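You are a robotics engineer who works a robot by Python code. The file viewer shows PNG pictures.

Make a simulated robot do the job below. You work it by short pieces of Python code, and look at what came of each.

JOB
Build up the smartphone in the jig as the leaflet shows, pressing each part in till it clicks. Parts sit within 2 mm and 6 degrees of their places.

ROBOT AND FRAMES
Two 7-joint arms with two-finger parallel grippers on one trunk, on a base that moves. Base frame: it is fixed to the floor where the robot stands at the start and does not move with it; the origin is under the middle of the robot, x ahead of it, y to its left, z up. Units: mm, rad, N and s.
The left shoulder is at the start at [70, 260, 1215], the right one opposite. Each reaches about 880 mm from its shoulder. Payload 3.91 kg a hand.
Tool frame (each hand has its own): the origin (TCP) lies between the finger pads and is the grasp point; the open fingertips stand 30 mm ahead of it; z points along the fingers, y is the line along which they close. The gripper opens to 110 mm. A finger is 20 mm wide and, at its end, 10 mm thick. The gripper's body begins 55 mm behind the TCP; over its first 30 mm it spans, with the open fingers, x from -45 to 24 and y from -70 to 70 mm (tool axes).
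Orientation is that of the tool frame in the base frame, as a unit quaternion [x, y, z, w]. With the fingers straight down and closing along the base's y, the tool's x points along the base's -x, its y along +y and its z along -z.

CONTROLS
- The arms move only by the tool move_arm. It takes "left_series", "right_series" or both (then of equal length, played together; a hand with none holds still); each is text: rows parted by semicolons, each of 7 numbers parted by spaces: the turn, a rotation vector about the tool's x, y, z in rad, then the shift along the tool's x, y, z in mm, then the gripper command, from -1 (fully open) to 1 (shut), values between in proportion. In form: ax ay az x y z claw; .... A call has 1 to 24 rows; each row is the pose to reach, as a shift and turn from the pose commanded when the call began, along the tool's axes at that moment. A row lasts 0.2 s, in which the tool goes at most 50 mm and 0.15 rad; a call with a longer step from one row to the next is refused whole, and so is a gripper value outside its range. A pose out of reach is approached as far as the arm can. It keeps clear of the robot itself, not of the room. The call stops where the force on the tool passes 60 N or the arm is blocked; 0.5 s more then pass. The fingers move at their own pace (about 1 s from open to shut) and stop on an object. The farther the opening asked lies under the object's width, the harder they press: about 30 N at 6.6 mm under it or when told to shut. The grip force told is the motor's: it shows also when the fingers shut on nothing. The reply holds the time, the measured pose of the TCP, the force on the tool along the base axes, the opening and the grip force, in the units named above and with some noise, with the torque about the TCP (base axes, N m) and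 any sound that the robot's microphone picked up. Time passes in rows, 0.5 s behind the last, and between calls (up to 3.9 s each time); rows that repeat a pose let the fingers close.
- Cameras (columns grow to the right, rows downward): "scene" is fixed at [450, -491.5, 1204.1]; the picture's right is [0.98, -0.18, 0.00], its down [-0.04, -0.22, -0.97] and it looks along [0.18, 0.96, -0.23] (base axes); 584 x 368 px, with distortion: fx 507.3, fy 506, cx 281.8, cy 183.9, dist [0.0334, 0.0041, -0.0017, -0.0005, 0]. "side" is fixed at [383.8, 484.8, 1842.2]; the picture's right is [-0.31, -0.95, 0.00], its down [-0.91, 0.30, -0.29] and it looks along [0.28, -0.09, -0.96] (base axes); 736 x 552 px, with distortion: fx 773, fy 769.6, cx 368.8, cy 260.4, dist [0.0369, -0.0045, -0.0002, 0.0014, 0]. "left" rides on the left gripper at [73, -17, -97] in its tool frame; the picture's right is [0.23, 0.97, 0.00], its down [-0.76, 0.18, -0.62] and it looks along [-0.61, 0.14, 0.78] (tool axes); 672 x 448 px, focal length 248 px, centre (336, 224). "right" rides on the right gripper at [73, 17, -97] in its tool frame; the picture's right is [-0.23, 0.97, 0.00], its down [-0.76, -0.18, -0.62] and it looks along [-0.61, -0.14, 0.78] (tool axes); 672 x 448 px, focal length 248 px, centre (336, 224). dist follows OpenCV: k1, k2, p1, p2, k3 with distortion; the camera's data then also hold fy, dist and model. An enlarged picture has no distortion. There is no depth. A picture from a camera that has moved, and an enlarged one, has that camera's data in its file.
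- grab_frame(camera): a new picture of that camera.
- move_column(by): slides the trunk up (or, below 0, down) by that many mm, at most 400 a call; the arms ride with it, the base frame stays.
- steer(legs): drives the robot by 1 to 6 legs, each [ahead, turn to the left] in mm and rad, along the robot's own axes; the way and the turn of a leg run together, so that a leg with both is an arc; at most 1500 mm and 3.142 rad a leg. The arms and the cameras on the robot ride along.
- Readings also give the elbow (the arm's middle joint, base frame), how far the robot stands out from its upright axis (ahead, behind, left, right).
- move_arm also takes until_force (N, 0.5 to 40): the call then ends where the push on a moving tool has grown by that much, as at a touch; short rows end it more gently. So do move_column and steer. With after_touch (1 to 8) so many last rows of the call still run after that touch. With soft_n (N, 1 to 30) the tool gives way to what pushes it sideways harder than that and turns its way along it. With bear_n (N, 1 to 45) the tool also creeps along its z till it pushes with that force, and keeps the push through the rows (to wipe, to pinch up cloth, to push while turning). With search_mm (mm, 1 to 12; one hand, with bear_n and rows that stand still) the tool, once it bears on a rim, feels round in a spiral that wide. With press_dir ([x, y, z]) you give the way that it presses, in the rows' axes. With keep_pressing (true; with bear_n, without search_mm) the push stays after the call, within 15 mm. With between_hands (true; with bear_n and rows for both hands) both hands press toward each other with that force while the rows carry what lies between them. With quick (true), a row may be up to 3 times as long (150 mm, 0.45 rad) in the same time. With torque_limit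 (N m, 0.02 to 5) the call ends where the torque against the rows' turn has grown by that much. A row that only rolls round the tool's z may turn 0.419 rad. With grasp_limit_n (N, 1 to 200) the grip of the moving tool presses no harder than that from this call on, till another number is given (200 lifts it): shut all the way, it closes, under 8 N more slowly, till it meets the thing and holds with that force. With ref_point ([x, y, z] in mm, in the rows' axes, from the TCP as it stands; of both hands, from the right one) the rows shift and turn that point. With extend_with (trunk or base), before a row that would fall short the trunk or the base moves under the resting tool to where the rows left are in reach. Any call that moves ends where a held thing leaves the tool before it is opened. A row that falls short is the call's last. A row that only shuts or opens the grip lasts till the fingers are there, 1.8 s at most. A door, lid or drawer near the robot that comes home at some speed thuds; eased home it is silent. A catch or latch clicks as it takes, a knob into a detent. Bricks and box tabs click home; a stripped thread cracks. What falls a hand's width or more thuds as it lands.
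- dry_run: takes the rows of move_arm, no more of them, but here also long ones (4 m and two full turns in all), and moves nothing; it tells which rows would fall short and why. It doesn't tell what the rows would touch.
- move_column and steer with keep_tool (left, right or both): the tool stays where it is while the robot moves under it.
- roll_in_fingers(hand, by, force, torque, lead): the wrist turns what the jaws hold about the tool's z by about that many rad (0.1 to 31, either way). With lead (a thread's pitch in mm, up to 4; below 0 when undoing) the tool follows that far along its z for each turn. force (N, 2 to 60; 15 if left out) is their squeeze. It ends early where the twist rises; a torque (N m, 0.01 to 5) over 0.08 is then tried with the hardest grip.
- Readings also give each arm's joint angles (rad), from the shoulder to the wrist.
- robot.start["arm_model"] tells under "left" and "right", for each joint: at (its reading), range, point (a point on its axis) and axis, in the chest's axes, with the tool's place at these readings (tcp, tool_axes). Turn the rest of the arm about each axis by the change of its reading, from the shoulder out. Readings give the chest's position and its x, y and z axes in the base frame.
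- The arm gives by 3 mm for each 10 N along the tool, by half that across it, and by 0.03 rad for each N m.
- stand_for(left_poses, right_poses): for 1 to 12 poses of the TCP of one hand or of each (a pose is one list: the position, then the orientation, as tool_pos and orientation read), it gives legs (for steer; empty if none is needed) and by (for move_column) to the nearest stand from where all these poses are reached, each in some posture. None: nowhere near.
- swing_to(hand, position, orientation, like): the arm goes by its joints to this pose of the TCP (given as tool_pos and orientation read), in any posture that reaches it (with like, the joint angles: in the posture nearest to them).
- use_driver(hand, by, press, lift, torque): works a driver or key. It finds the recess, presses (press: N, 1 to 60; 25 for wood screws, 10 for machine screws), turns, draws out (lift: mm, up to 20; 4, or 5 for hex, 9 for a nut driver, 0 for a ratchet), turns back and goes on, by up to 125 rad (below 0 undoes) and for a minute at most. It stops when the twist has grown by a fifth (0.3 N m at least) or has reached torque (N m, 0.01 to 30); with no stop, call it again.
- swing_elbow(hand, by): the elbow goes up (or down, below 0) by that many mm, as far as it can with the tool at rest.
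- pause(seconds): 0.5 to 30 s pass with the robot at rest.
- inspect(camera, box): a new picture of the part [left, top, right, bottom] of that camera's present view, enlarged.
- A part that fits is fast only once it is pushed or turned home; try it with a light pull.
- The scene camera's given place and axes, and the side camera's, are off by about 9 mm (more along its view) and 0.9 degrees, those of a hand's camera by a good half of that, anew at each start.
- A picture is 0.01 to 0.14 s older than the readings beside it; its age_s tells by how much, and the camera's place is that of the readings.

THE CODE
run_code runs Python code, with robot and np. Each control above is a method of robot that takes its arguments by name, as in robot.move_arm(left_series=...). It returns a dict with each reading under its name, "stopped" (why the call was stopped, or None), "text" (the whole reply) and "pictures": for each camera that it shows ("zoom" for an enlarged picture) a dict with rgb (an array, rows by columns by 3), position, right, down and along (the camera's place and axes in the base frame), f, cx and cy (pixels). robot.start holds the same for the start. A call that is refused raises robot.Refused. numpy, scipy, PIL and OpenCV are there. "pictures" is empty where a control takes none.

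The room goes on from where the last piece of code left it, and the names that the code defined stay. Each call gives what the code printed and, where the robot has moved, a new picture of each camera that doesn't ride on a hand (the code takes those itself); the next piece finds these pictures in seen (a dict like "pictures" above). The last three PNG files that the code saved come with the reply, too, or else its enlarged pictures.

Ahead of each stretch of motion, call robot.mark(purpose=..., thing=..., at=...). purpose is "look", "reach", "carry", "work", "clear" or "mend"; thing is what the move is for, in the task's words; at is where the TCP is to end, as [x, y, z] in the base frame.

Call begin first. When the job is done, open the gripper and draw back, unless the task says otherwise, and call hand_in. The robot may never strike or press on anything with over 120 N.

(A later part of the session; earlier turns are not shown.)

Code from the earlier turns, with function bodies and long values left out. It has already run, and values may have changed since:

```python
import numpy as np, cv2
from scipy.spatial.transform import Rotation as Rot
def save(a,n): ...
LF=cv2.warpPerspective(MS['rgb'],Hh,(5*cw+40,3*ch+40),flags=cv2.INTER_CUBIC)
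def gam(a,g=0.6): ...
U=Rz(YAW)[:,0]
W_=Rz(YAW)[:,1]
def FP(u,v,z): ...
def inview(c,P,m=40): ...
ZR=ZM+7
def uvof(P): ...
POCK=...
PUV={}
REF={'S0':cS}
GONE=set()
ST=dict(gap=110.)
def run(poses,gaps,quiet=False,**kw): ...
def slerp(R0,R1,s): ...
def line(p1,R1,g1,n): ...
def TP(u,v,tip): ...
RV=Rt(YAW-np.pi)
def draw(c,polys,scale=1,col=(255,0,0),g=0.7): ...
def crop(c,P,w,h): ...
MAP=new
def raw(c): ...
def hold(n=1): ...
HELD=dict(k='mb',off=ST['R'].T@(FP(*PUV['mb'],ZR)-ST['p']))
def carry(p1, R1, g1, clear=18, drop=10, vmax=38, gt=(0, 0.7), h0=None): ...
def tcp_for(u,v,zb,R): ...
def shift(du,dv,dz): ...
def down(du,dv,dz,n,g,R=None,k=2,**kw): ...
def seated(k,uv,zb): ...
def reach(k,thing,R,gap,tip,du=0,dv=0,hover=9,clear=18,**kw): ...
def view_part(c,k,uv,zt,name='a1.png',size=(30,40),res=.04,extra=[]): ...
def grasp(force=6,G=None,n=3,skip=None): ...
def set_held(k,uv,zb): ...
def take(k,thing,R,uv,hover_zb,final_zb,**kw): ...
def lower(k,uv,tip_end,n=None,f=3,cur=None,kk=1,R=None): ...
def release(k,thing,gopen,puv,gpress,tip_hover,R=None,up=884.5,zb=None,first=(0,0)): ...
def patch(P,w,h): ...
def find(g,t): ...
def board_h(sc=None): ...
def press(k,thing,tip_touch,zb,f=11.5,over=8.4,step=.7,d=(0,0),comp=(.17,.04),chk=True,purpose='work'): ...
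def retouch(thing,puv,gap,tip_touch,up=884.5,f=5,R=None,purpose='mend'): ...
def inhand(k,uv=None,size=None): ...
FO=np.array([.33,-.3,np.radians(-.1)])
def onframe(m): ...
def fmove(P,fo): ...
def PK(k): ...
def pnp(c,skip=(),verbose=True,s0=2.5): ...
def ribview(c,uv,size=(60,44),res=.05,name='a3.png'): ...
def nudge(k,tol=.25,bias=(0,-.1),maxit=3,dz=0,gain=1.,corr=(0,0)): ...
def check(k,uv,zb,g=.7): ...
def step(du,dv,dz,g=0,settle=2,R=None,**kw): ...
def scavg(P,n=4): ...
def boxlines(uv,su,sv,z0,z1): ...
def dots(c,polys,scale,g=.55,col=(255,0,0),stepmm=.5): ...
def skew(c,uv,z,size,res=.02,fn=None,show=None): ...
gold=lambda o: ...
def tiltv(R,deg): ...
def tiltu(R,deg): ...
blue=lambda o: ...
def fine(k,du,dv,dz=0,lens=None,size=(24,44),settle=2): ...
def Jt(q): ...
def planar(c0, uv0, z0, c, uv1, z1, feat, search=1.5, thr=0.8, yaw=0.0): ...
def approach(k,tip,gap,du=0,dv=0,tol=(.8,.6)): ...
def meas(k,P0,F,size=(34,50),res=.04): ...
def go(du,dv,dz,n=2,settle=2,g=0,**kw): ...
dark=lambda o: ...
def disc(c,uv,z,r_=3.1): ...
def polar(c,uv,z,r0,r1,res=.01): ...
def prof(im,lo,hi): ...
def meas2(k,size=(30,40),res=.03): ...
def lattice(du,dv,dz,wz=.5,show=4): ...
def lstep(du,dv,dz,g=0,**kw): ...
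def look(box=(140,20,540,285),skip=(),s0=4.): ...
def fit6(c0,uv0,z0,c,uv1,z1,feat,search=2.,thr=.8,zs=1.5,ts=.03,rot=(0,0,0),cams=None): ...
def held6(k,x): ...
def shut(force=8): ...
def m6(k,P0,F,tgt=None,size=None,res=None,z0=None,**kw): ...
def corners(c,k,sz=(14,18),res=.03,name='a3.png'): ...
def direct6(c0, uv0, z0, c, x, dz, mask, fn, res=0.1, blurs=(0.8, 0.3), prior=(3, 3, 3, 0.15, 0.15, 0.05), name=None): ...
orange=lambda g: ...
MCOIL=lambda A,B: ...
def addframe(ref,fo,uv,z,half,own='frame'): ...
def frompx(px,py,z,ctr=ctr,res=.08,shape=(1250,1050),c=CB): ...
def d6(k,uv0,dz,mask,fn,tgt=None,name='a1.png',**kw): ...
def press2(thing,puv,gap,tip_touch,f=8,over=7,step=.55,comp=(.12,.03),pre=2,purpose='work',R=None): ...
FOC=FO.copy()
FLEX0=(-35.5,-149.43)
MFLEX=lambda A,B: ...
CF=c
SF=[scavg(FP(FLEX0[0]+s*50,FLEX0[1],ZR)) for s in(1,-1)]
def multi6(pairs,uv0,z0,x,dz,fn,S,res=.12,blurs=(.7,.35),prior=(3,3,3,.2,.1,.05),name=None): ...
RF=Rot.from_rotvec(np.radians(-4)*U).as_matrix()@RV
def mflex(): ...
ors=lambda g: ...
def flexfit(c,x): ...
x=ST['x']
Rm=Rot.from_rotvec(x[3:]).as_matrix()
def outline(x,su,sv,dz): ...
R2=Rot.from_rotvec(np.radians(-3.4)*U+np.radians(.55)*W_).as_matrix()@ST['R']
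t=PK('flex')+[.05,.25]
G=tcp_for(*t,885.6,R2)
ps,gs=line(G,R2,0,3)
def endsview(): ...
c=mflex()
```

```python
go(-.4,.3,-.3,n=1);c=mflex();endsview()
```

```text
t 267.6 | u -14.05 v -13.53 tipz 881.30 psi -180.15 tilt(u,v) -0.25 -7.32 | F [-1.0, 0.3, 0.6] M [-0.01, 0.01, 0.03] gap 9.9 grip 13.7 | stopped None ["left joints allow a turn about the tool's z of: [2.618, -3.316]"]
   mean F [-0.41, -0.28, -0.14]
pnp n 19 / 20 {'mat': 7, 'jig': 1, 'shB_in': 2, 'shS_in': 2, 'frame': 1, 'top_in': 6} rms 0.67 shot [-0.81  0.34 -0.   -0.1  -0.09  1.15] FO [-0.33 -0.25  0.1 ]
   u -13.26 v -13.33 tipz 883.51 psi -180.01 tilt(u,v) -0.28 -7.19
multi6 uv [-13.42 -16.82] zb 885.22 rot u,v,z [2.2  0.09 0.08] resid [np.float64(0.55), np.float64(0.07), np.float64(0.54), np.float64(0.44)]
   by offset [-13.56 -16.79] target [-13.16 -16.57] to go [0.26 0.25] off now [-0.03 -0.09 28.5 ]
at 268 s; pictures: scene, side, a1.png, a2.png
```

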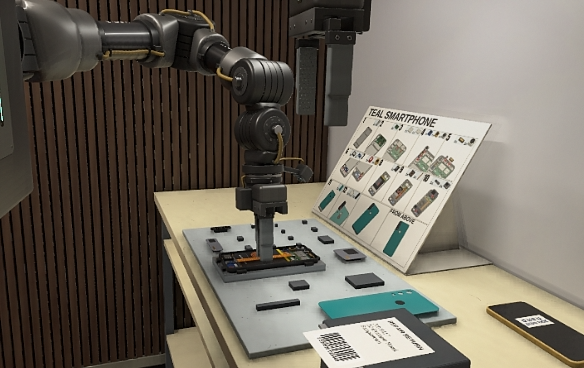

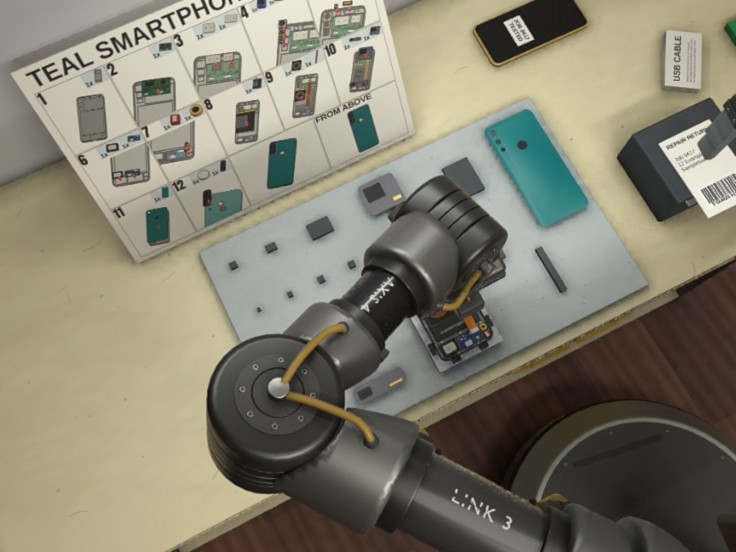

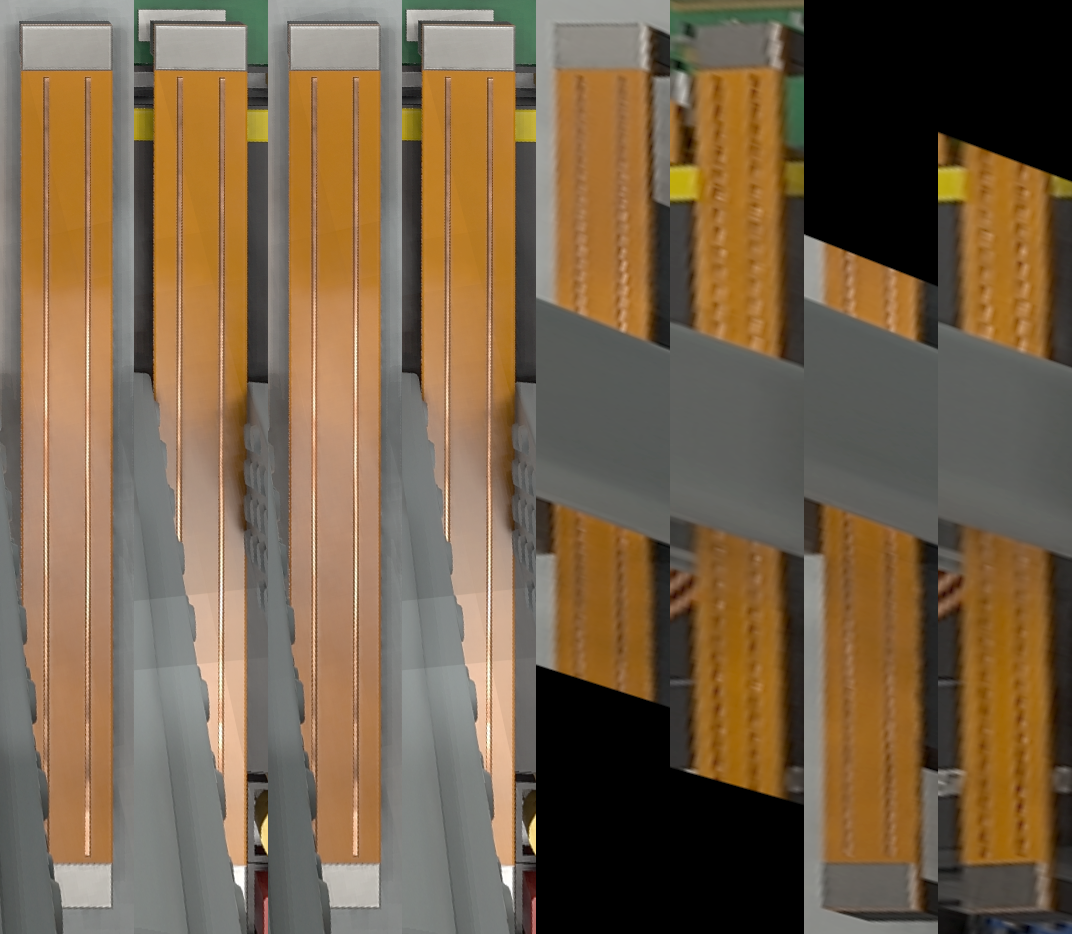

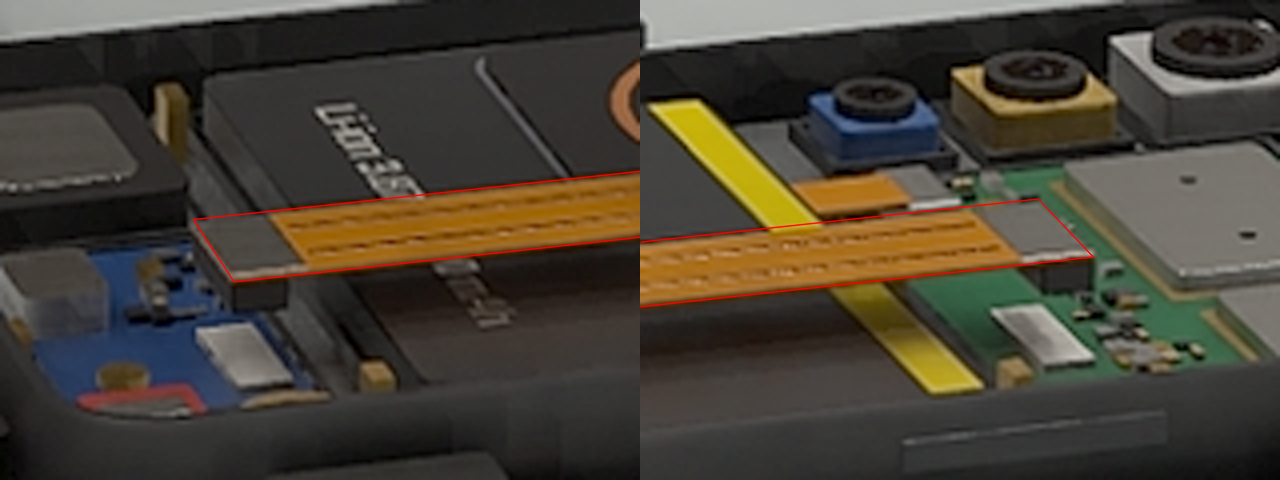

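```python
R0=ST['R'];p0=ST['p'].copy();G=TP(*PK('flex'),886.2)
robot.mark(purpose='clear',thing='flex cable (step 9)',at=[float(x) for x in G])
tip0=p0+R0@[0,0,30];Rm_=slerp(R0,RV,.5)
ps=[(p0,R0),(p0+[0,0,1.8],R0),(tip0+[0,0,2.6]-Rm_@[0,0,30],Rm_),(G,RV),(G,RV)]
r=run(ps,[15.5]*5)
c=look();x=flexfit(c,np.r_[FP(*PK('flex'),881.1),0,0,0]);ST['x']=x;print(PK('flex'));endsview()
```

```text
t 269.0 | u -12.62 v -15.99 tipz 883.20 psi -180.15 tilt(u,v) 0.09 -0.35 | F [0.3, 1.1, 0.2] M [-0.02, 0.02, -0.02] gap 16.0 grip 0.1 | stopped None ["left joints allow a turn about the tool's z of: [2.793, -3.142]"]
pnp n 20 / 23 {'mat': 7, 'bc': 1, 'shB_in': 2, 'shS_in': 2, 'frame': 2, 'top_in': 6} rms 0.75 shot [-0.07 -0.19 -1.07 -0.07  0.27  1.87] FO [-0.13  0.07  0.03]
   u -12.95 v -17.01 tipz 885.71 psi -180.04 tilt(u,v) 0.10 -0.23
multi6 uv [-12.89 -15.79] zb 881.42 rot u,v,z [ 2.44 -0.   -0.25] resid [np.float64(0.51), np.float64(0.07), np.float64(0.73), np.float64(0.8)]
[-12.97 -16.23]
at 269 s; pictures: scene, side, a1.png, a2.png
```

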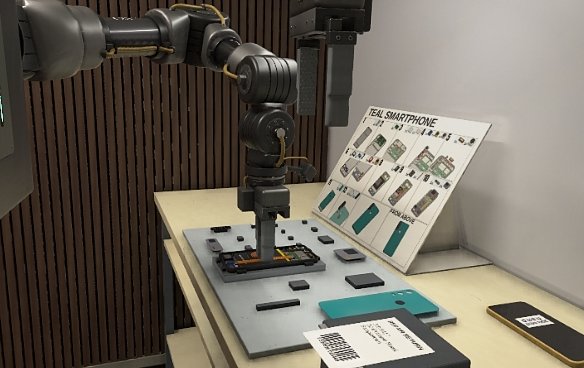

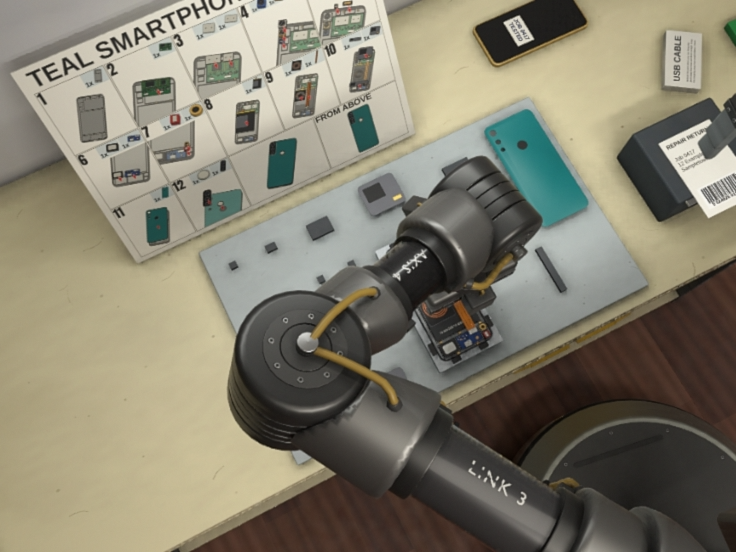

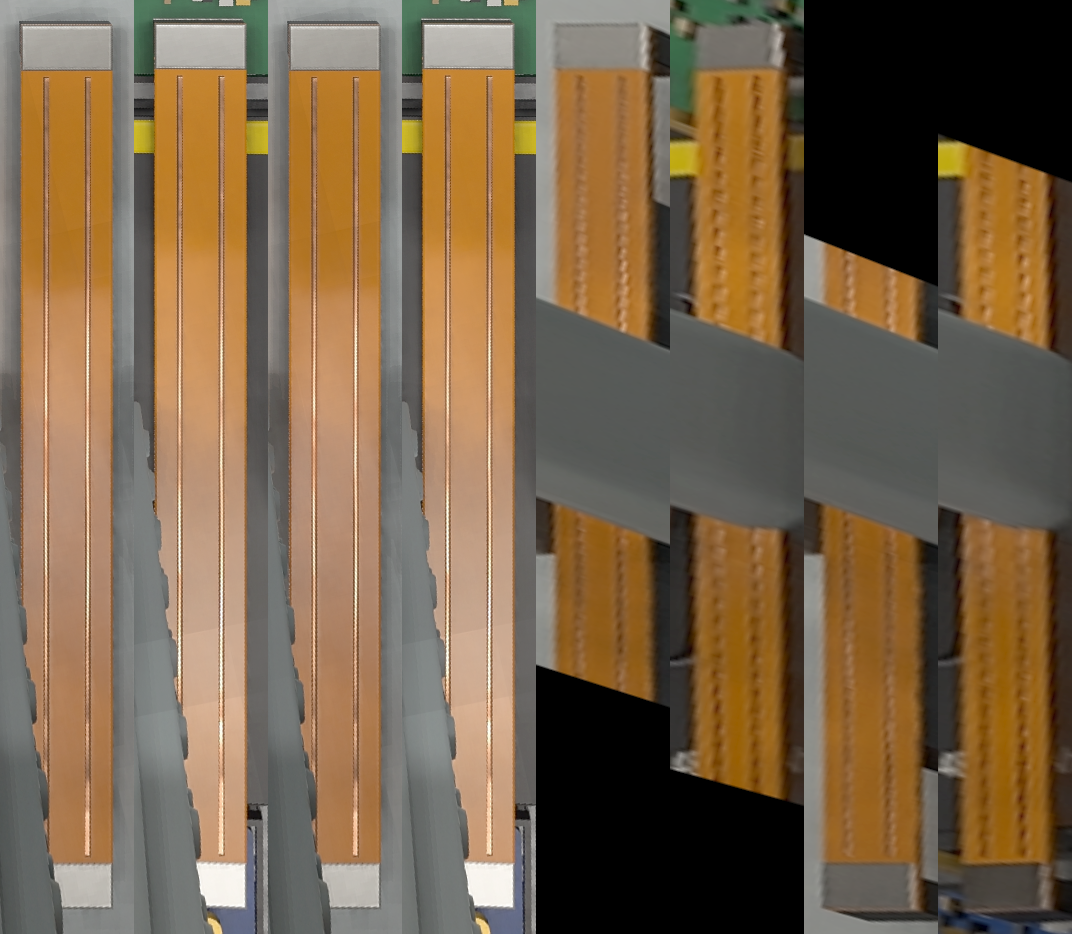

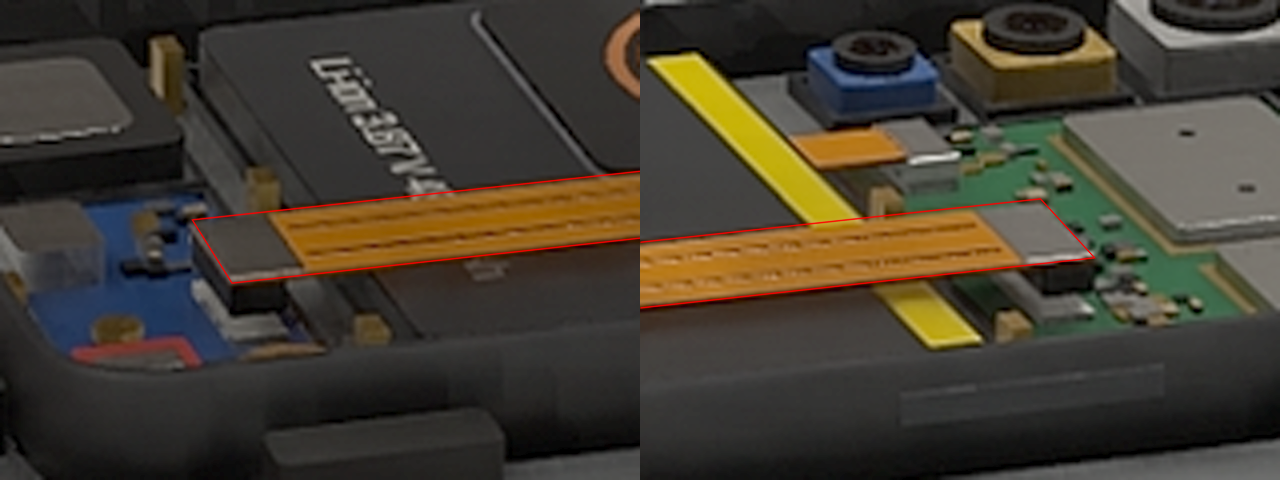

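```python
c=press2('flex cable (step 9)',PK('flex')+[0,-1.8],0,883.0,f=8,over=8)
x=flexfit(c,np.r_[FP(*PK('flex'),880),0,0,0]);ST['x']=x;print(PK('flex'));endsview()
save(ribview(c,PK((20,0)),(110,84),.1,None),'a1.png')
```

```text
t 270.1 | u -13.16 v -16.20 tipz 883.50 psi -180.15 tilt(u,v) 0.10 -0.24 | F [0.3, 0.2, 0.3] M [0.01, 0.03, 0.03] gap 0.0 grip 23.3 | stopped None ["left joints allow a turn about the tool's z of: [2.793, -3.142]"]
t 272.9 | u -14.21 v -17.05 tipz 879.70 psi -180.15 tilt(u,v) 0.10 -0.24 | F [-0.6, 0.2, 0.7] M [0.02, 0.0, -0.02] gap 0.0 grip 23.1 | stopped stopped in row 11 (left hand): the force on the tool changed by as much as was asked; the commanded pose now lies on the row's line, as far along as the tool got ["left joints allow a turn about the tool's z of: [2.793, -3.142]", 'heard: snap', "stopped in row 11 (left hand): the force on the tool changed by as much as was asked; the commanded pose now lies on the row's line, as far along as the tool got"]
HEARD ['heard: snap'] 16 rows
pnp n 23 / 26 {'mat': 10, 'bc': 2, 'shB_in': 2, 'shS_in': 2, 'frame': 1, 'top_in': 6} rms 0.71 shot [ 1.16 -0.24 -1.2  -0.44 -1.27  1.58] FO [-0.05  0.22  0.03]
   u -13.31 v -17.58 tipz 881.61 psi -179.98 tilt(u,v) 0.09 -0.17
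code212:8: RuntimeWarning: invalid value encountered in divide
  g=cv2.GaussianBlur(g,(0,0),bl/res);g=g-cv2.GaussianBlur(g,(0,0),max(1.2,2.5*bl)/res);g=g[m][::2];return (g-g.mean())/g.std()/np.sqrt(len(g))
Traceback (most recent call last):
  File "code218", line 2, in <module>
    x=flexfit(c,np.r_[FP(*PK('flex'),880),0,0,0]);ST['x']=x;print(PK('flex'));endsview()
  File "code214", line 4, in flexfit
    return multi6([(CF,c,lambda A,B:(A>16)&(A<50)),(CF,c,lambda A,B:(A>-30)&(A<-16)&(B<-3.5)),(SF[0],s[0],lambda A,B:(A>21)&(A<34)|((A>44)&(A<50)&(np.abs(B)<4))),(SF[1],s[1],lambda A,B:(A<-27)&(A>-50))],FLEX0,ZR,x,.4,ors,(112,16),name='a1.png')
  File "code212", line 16, in multi6
    sol=least_squares(f,x,jac=lambda x:np.stack([(f(x+d)-f(x-d))/(2*d.sum()) for d in np.diag(st)],1),x_scale=st,max_nfev=10);x=sol.x
ValueError: Residuals are not finite in the initial point.
at 273 s; pictures: scene, side, 3565_zoom.png, 3566_zoom.png, 3567_zoom.png
```

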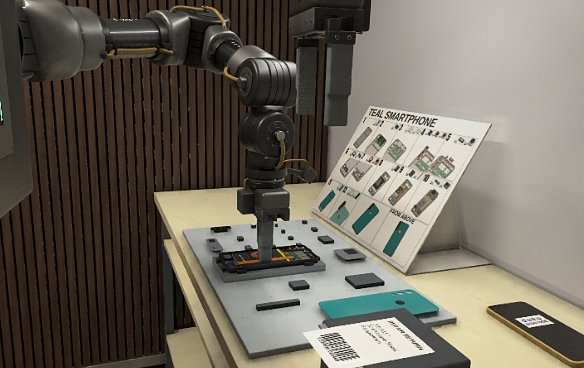

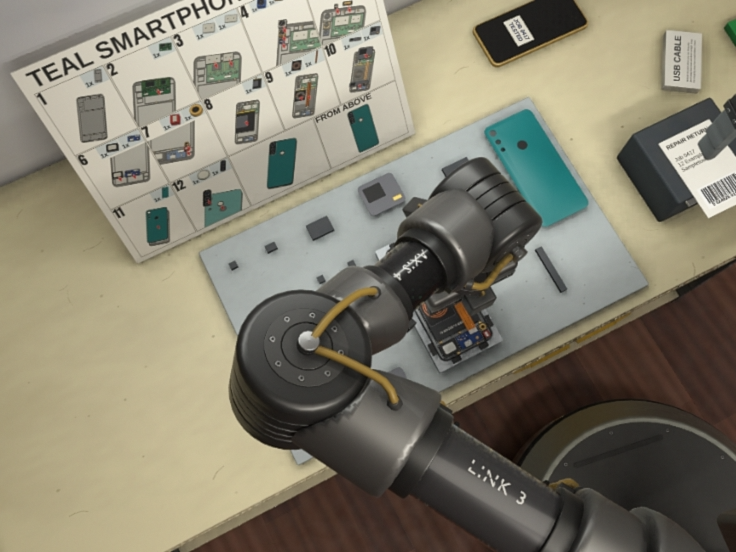

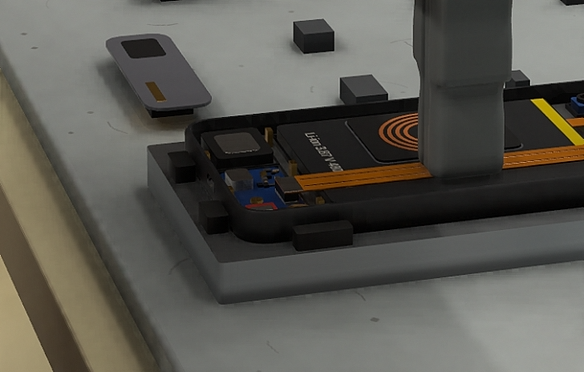

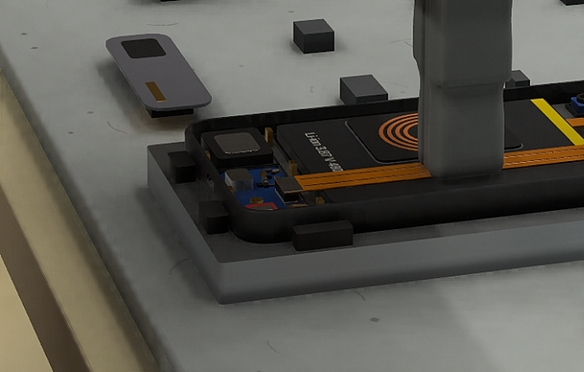

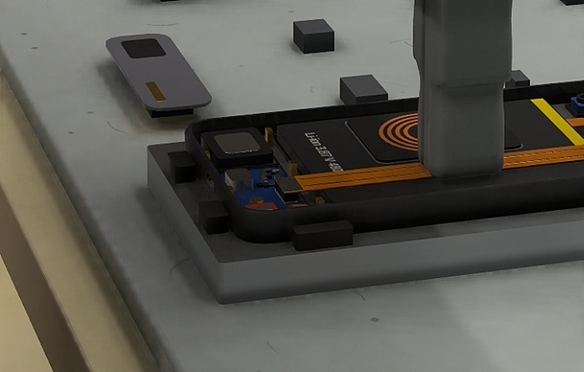

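```python
CX=ST['c'];FOX=FO.copy()
def lfcrop(x0,y0,w,h,s):
    o=cv2.resize(LF[y0:y0+h,x0:x0+w],None,fx=s,fy=s,interpolation=cv2.INTER_CUBIC);return gam(o,.7)
save(lfcrop(2600,890,440,580,2.2),'a1.png')
save(lfcrop(1940,890,440,580,2.2),'a2.png')
save(lfcrop(90,1650,440,550,2.2),'a3.png')
```

```text
at 273 s; pictures: a1.png, a2.png, a3.png
```

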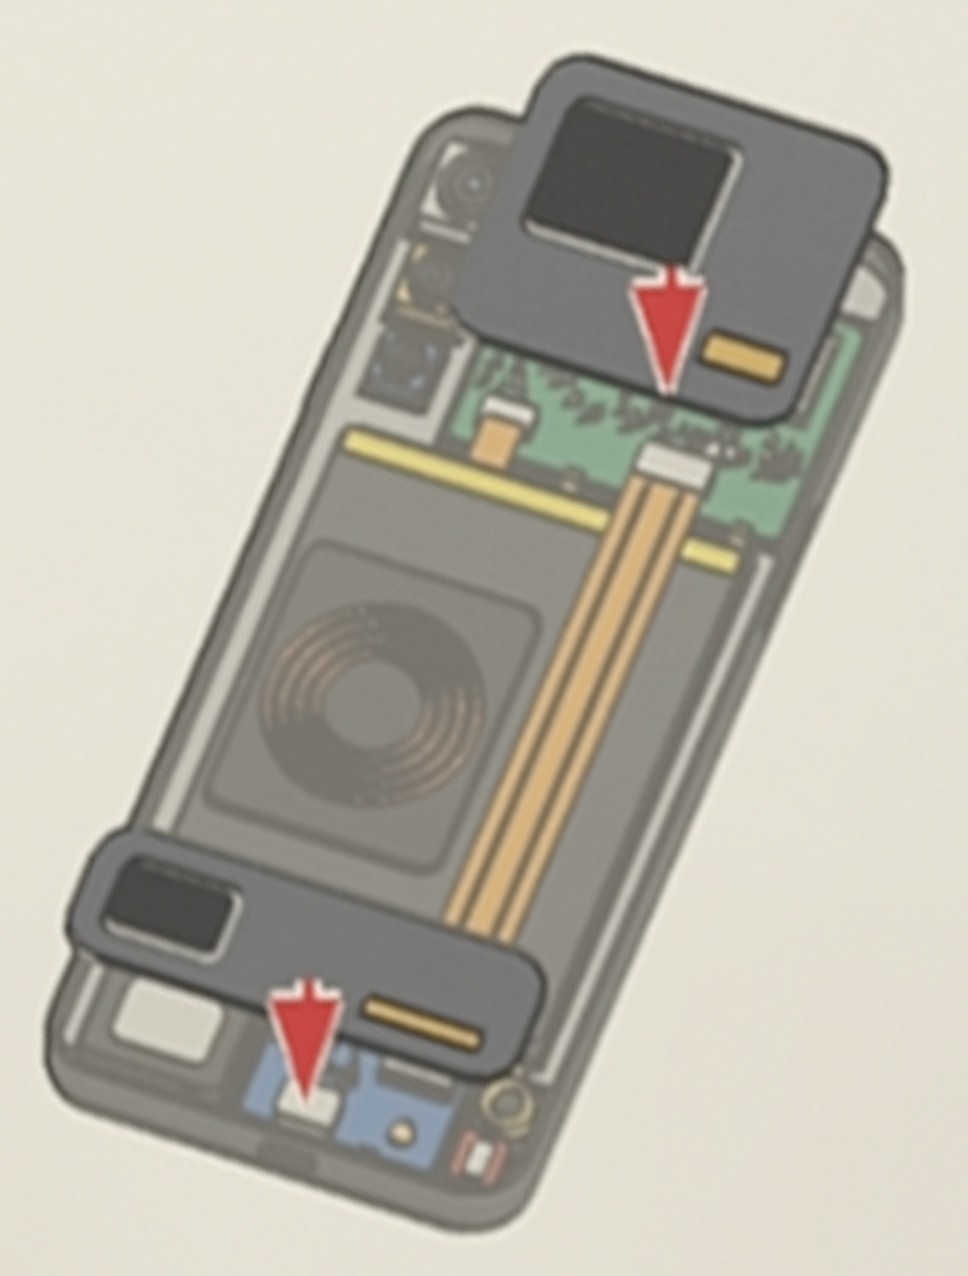

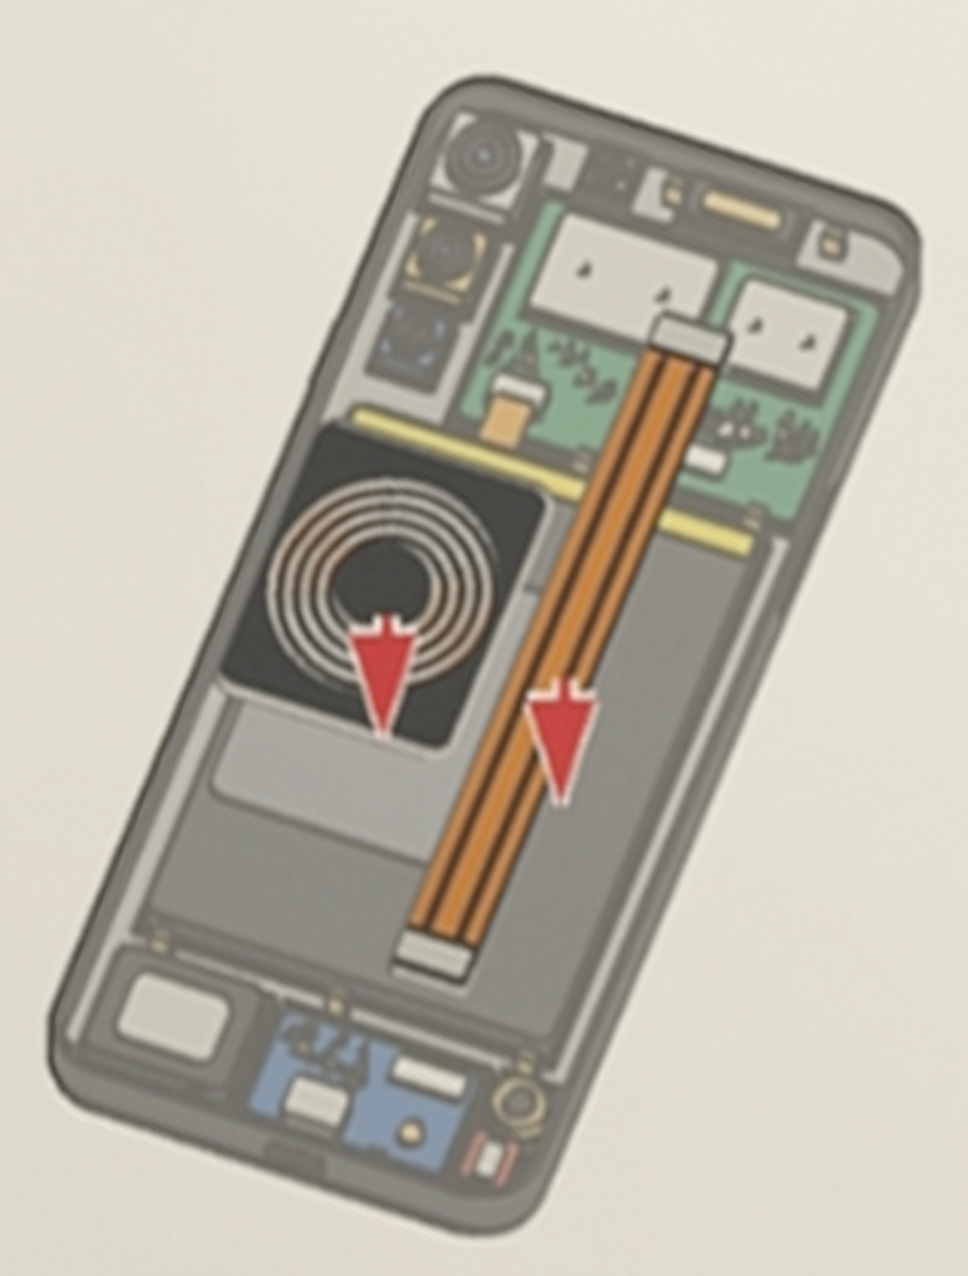

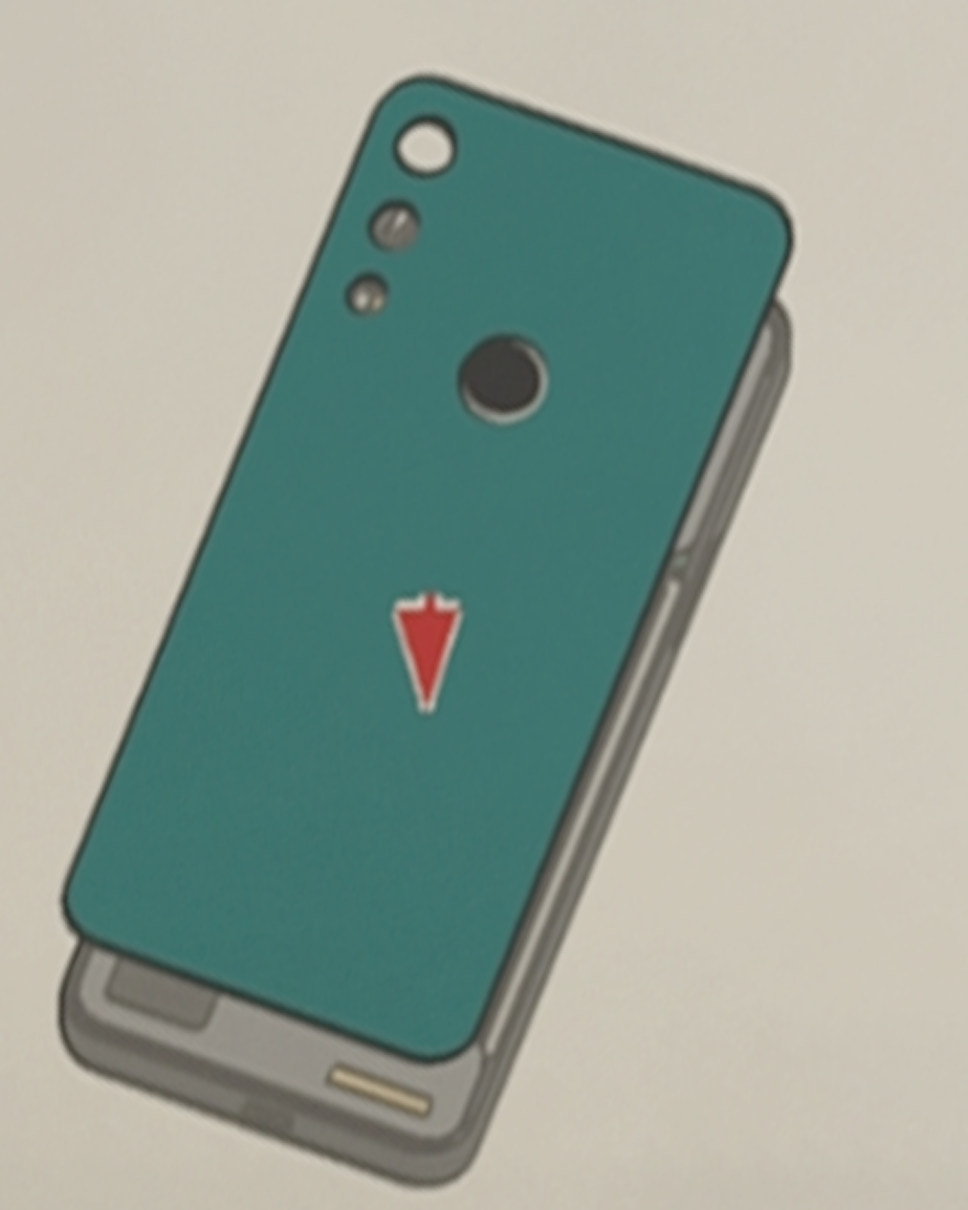

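```python
def fitH(pts):
    uv=np.array([p[1][:2] for p in pts],float);px=np.array([p[0] for p in pts],float);z=np.array([p[1][2] for p in pts])
    px=px+np.c_[0*z,(z-880.3)*2.9]
    H,_=cv2.findHomography(uv,px,0);e=cv2.perspectiveTransform(uv[None],H)[0]-px;print('res',np.round(e,1).tolist());return H
hp=lambda H,p:cv2.perspectiveTransform(np.array([p],float).reshape(1,-1,2),H)[0]
P10=[((474,184),(68.97,26.82,881.25)),((432,275),(54.04,26.82,880.65)),((404,364),(41.08,26.81,879.85)),((506,409),(38.3,9.8,879.3)),((674,463),(37.5,-16.3,880.5)),((346,439),(26.2,30.3,879.8)),((738,561),(26.2,-30.6,879.8)),((372,705),(-12.7,10.8,880.4)),((167,1020),(-68.95,20.9,879.4)),((508,1102),(-63.92,-29.95,878.4)),((478,1158),(-74.4,-29.45,879.7))]
P9=[((484,155),(68.97,26.82,881.25)),((445,249),(54.04,26.82,880.65)),((413,337),(41.08,26.81,879.85)),((519,387),(38.3,9.8,879.3)),((352,415),(26.2,30.3,879.8)),((753,545),(26.2,-30.6,879.8)),((585,269),(59.1,7.5,878.1)),((663,293),(59.1,-4.4,878.1)),((756,326),(59.2,-18.2,878.1)),((808,342),(59.2,-26.3,878.1)),((173,1016),(-68.95,20.9,879.4)),((519,1103),(-63.92,-29.95,878.4)),((489,1158),(-74.4,-29.45,879.7))]
H10=fitH(P10);H9=fitH(P9)
for px,uv in [((381,587),(-12.7,10.8)),((690,341),(37.5,-16.3)),((434,953),(-63.2,-16.3))]: print('lift px',np.array(px)-hp(H9,uv)[0])
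print('tips-place',np.array([382,738])-hp(H9,(-12.7,10.8))[0],np.array([560,805])-hp(H9,(-12.85,-16.3))[0])
print('posts',[hp(np.linalg.inv(H9),p)[0].round(1).tolist() for p in [(673,190),(832,243),(160,940),(336,1000),(527,1057)]])
def best(P):
    v=[c for c in [REF[k] for k in REF] if c['cam']=='left' and inview(c,P,100)];return v
print(list(REF))
ims=[]
for k in('bc','tc'):
    ms=[m for m in MAP if m['own']==k];print(k,[(uvof(m['P']).round(1).tolist(),round(m['P'][2],2),m['ref']) for m in ms])
    ims.append(view_part(REF[ms[0]['ref']],k,PUV[k],ZR+.8,None,(56 if k=='tc' else 32,80),.07))
save(np.vstack(ims),'a1.png')
```

```text
res [[-1.3, 2.6], [3.3, 2.5], [-0.9, -6.9], [-0.0, 0.0], [-0.0, -0.5], [-2.4, -0.1], [1.1, 0.3], [0.1, 2.1], [1.6, 0.5], [-0.9, -0.9], [-0.5, 0.2]]
res [[-0.4, 2.2], [0.6, 1.4], [-0.2, -5.0], [-1.5, 0.5], [0.2, 0.6], [-0.3, 2.9], [0.6, -0.4], [1.0, 1.3], [-0.8, -2.4], [0.7, -0.8], [0.2, 0.8], [-0.1, -2.5], [0.1, 1.4]]
lift px [  -0.49 -106.92]
lift px [   2.73 -105.13]
lift px [   2.78 -107.68]
tips-place [ 0.51 44.08] [ 0.98 51.07]
posts [[73.6, -0.2], [73.5, -24.3], [-58.9, 26.8], [-59.0, -0.2], [-58.0, -28.9]]
['S0', 'RV1', 'RV2']
bc [([-74.5, 91.4], np.float64(868.32), 'S0'), ([-74.6, 107.7], np.float64(868.23), 'S0'), ([-75.7, 148.4], np.float64(868.37), 'S0'), ([-65.3, 148.5], np.float64(868.32), 'S0')]
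tc [([146.3, -22.1], np.float64(868.59), 'S0'), ([154.3, 19.9], np.float64(868.43), 'S0'), ([154.4, -4.2], np.float64(868.57), 'S0'), ([174.9, -4.1], np.float64(868.32), 'S0')]
at 273 s; pictures: a1.png
```

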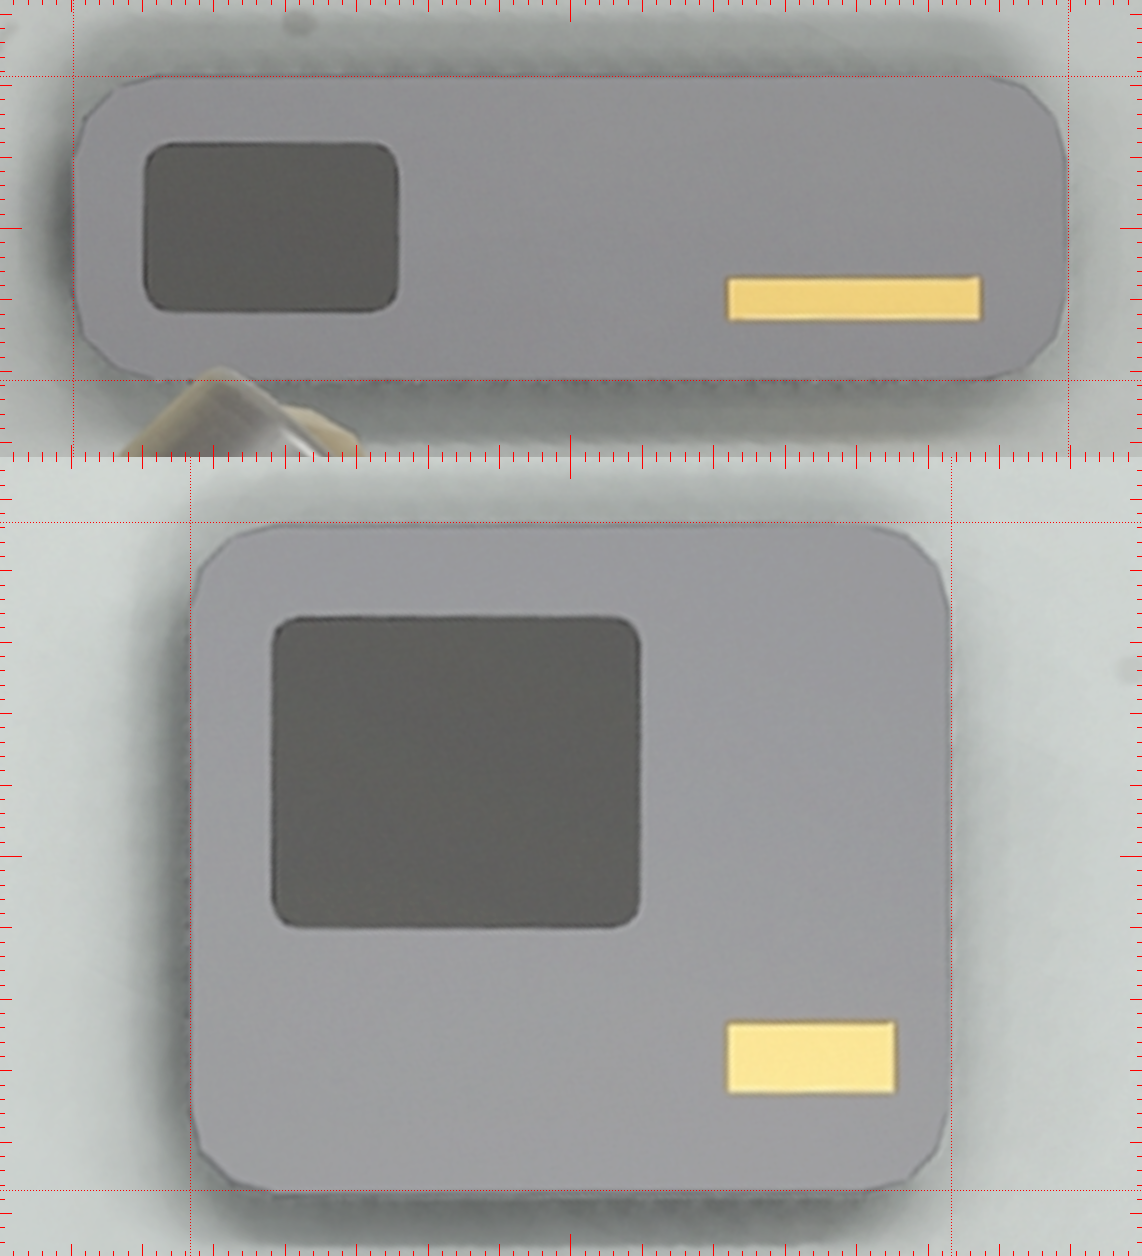

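```python
from scipy import ndimage as ndi
def blob(img,p,r,fn):
    x,y=p;sub=img[y-r:y+r,x-r:x+r].astype(float);m=fn(sub);lab,n=ndi.label(m);l=lab[r,r];m=ndi.binary_fill_holes(lab==l);cy,cx=ndi.center_of_mass(m);return np.array([x-r+cx,y-r+cy])
I10=lfcrop(2600,890,440,580,2.2);I9=lfcrop(1940,890,440,580,2.2);I11=lfcrop(90,1650,440,550,2.2)
gold_=lambda s:(s[...,0]-s[...,2])>45;dark_=lambda s:s.mean(2)<90
Hi=np.linalg.inv(H10);sc_=np.linalg.norm(hp(H10,(60,0))-hp(H10,(-60,0)))/np.linalg.norm(hp(H9,(60,0))-hp(H9,(-60,0)));print('scale',sc_)
for nm,p,r,fn,off in [('bc gold',(422,1023),80,gold_,(-4.93,-19.85)),('bc dark',(172,904),80,dark_,(0,20.9)),('tc gold',(742,357),60,gold_,(-14,-16.85)),('tc dark',(632,180),125,dark_,(6,8))]:
    q=blob(I10,p,r,fn);print(nm,q.round(1),hp(Hi,q-np.array([2,-106.5])*sc_+[0,2.6])[0]-off)
for nm,p in(('tc',(667,392)),('bc',(305,1102))): print(nm,'arrow',hp(Hi,np.array(p)-[.7,44*sc_])[0])
o=I10.copy()
def rr(su,sv,r,n=6):
    return np.array([(a*(su/2-r)+r*np.cos(t),b*(sv/2-r)+r*np.sin(t)) for (a,b),t0 in zip(((1,1),(-1,1),(-1,-1),(1,-1)),(0,np.pi/2,np.pi,1.5*np.pi)) for t in t0+np.linspace(0,np.pi/2,n)])
for ctr_,s in(((53,-8.3),(46.8,53.3)),((-68.9,0),(21.3,69.6))):
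    cv2.polylines(o,[((hp(H10,rr(*s,6)+ctr_)+np.array([2,-106.5])*sc_-[0,2.3])*16).astype(np.int32)],True,(0,255,0),1,cv2.LINE_AA,4)
cv2.polylines(o,[((hp(H10,rr(162.8,74.4,9)+(-.7,-.1))-[0,3.5])*16).astype(np.int32)],True,(0,0,255),1,cv2.LINE_AA,4)
save(o,'a1.png')
```

```text
scale 0.9757156937564764
bc gold [ 421.1 1022.9] [-68.31  -0.11]
bc dark [168.8 902. ] [-67.63   0.78]
tc gold [742.3 357. ] [54.45 -8.43]
tc dark [628.7 181.1] [55.29 -7.86]
tc arrow [53.99 -8.75]
bc arrow [-68.41  -0.2 ]
at 273 s; pictures: a1.png
```

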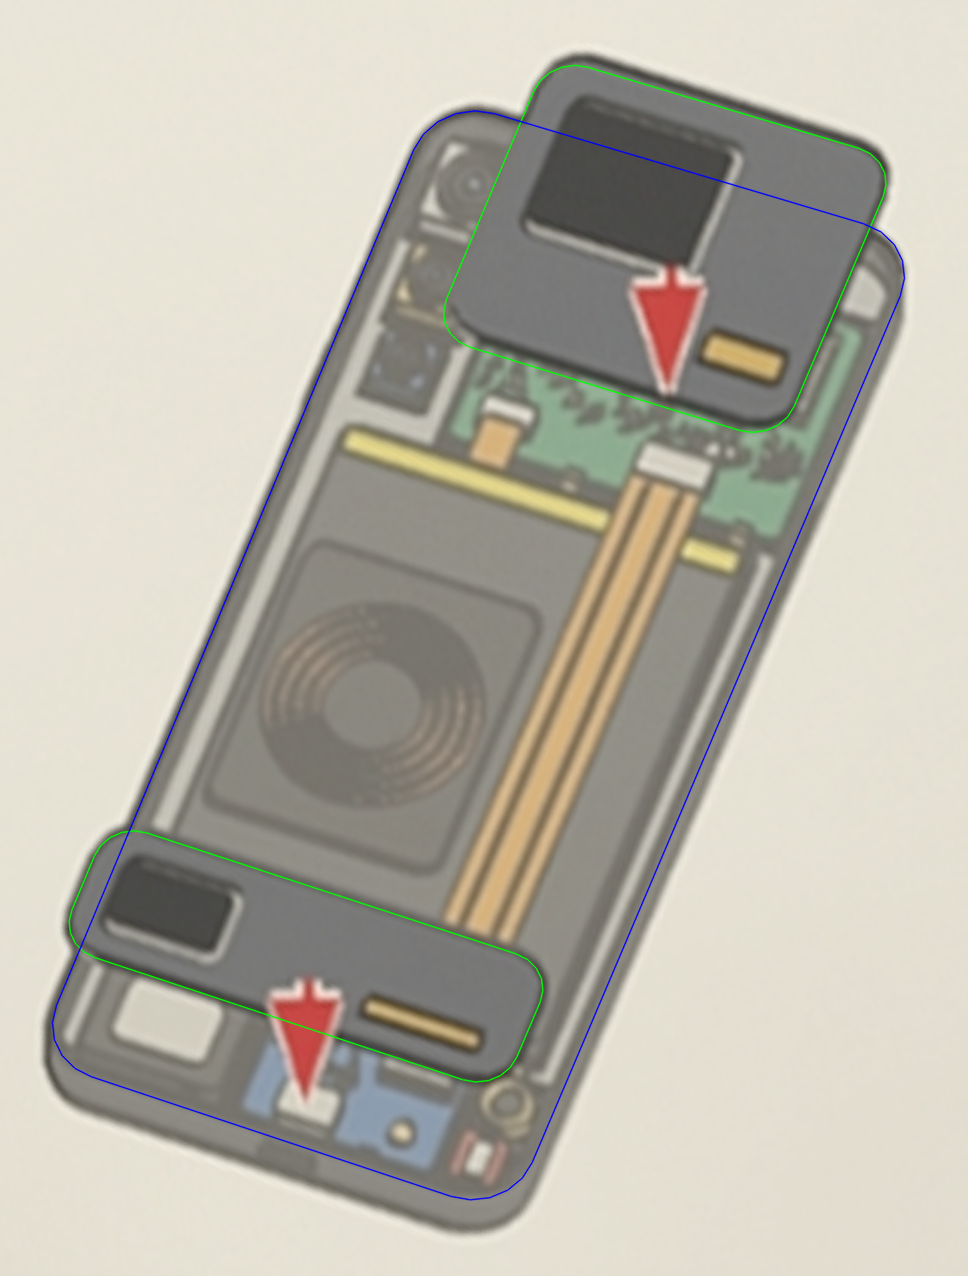

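```python
POCK['bc']=(-68.45,-0.05);POCK['tc']=(54.2,-8.35)
print({k:np.round(v,0).tolist() for k,v in PUV.items()})
for m in MAP:
    if m['own']=='top_in' and abs(uvof(m['P'])[0]-38.2)<1: m['own']='hidden'
GONE.add('hidden')
c=reach('bc','bottom cover (step 10)',RV,79,867.1,hover=8,clear=16)
C0=c
save(view_part(c,'bc',PUV['bc'],ZR+.8,None,(44,104),.08),'a1.png')
```

```text
{'camG': [89.0, 80.0], 'camY': [89.0, 124.0], 'camB': [89.0, 169.0], 'camF': [89.0, 214.0], 'ear': [39.0, 85.0], 'motor': [39.0, 134.0], 'red': [39.0, 179.0], 'fp': [39.0, 221.0], 'shB': [159.0, 164.0], 'shS': [158.0, 219.0], 'spk': [-11.0, 149.0], 'sub': [-11.0, 90.0], 'mb': [154.0, 95.0], 'tc': [159.0, -0.0], 'bat': [128.0, -110.0], 'coil': [19.0, -94.0], 'flex': [-36.0, -149.0], 'bc': [-71.0, 119.0], 'lens': [-36.0, 214.0], 'back': [99.0, -204.0]}
t 275.2 | u -69.40 v 120.21 tipz 872.20 psi -180.04 tilt(u,v) -0.32 0.26 | F [0.3, -0.3, -0.5] M [-0.03, 0.01, -0.02] gap 79.2 grip 0.1 | stopped None ["left joints allow a turn about the tool's z of: [2.443, -3.491]"]
pnp n 12 / 13 {'mat': 8, 'bc': 4} rms 0.60 shot [ 0.78 -0.28 -0.11  0.9  -1.22  1.26] FO [-0.05  0.22  0.03]
   u -69.26 v 119.40 tipz 873.77 psi -180.05 tilt(u,v) -0.22 0.23
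   want u -70.51 v 119.36 tipz 867.10 psi -180.00 tilt(u,v) 0.00 0.00
at 275 s; pictures: scene, side, a1.png
```

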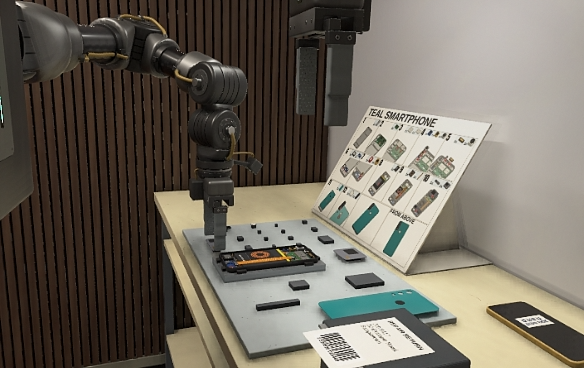

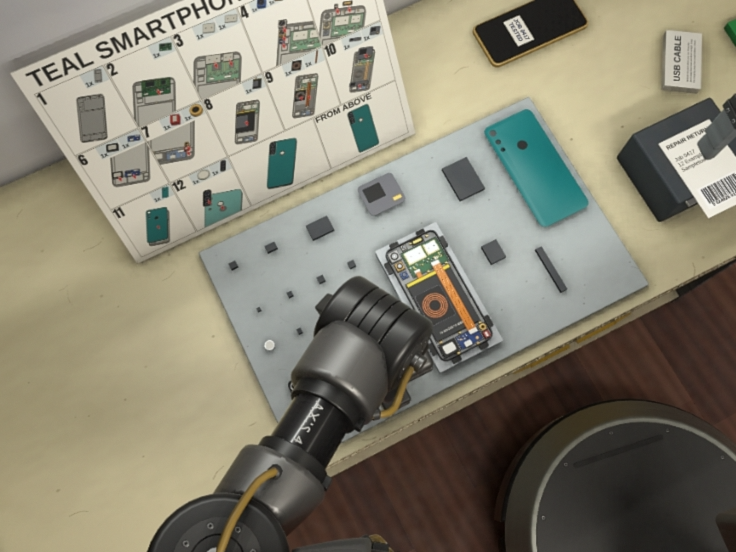

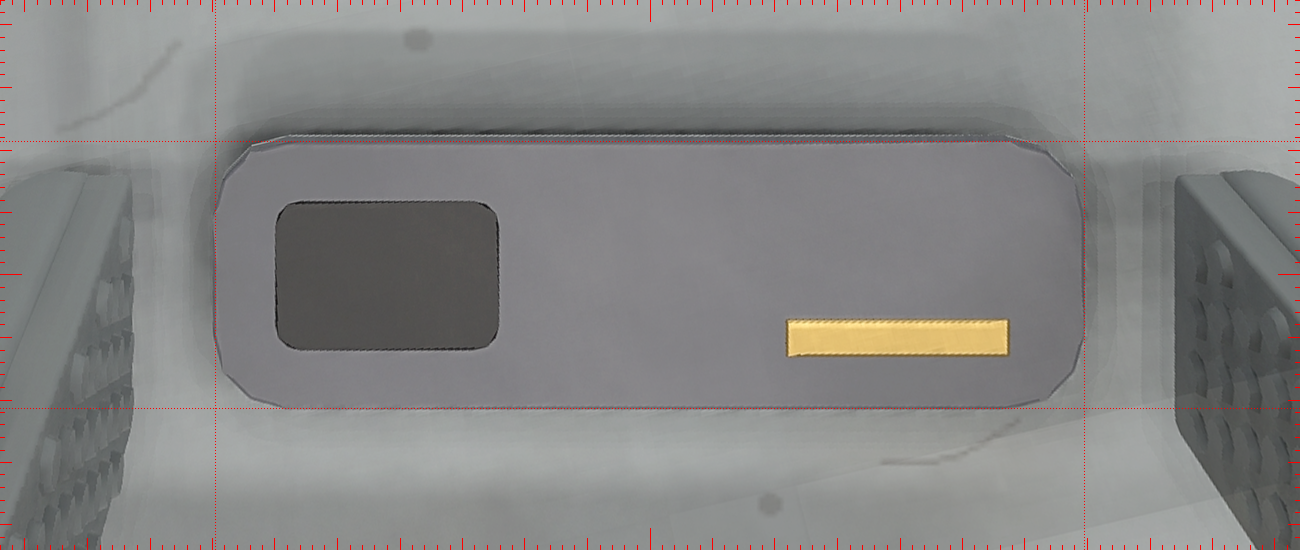

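```python
BC0=(-70.59,119.44)
FBC=[(5,29,.8,2.2),(-5,29,.8,2.2),(5,12.8,.8,2.4),(-5,12.8,.8,2.4),(-5,-12,.8,2.6),(-5,-28,.8,2.6)]
c=approach('bc',867.1,75,du=-.08,dv=.08,tol=(.4,.4))
x=fit6(C0,BC0,ZR,c,BC0,ZR,FBC);print('off',ST['R'].T@(x[:3]-ST['p']))
save(view_part(c,'bc',BC0,ZR+.8,None,(44,104),.11),'a1.png')
```

```text
t 276.0 | u -70.56 v 119.89 tipz 868.10 psi -180.04 tilt(u,v) -0.32 0.26 | F [-0.8, -0.3, -0.6] M [0.01, 0.03, 0.0] gap 75.3 grip 0.0 | stopped None ["left joints allow a turn about the tool's z of: [2.443, -3.491]"]
pnp n 12 / 13 {'mat': 8, 'bc': 4} rms 0.75 shot [ 0.56  0.04 -1.11  0.73 -0.31  1.59] FO [-0.05  0.22  0.03]
   u -70.14 v 118.99 tipz 868.34 psi -180.02 tilt(u,v) -0.18 0.27
   want [-70.59 119.44] 867.1
fit6 n 6 / 6 uv [-70.55 119.41] zb 867.49 rot u,v,z [ 0.06 -0.05 -0.  ] rms px 0.04 sd [0.09 0.02 0.15 0.27 0.45 0.15]
off [-0.32 -0.28 30.85]
at 276 s; pictures: scene, side, a1.png
```

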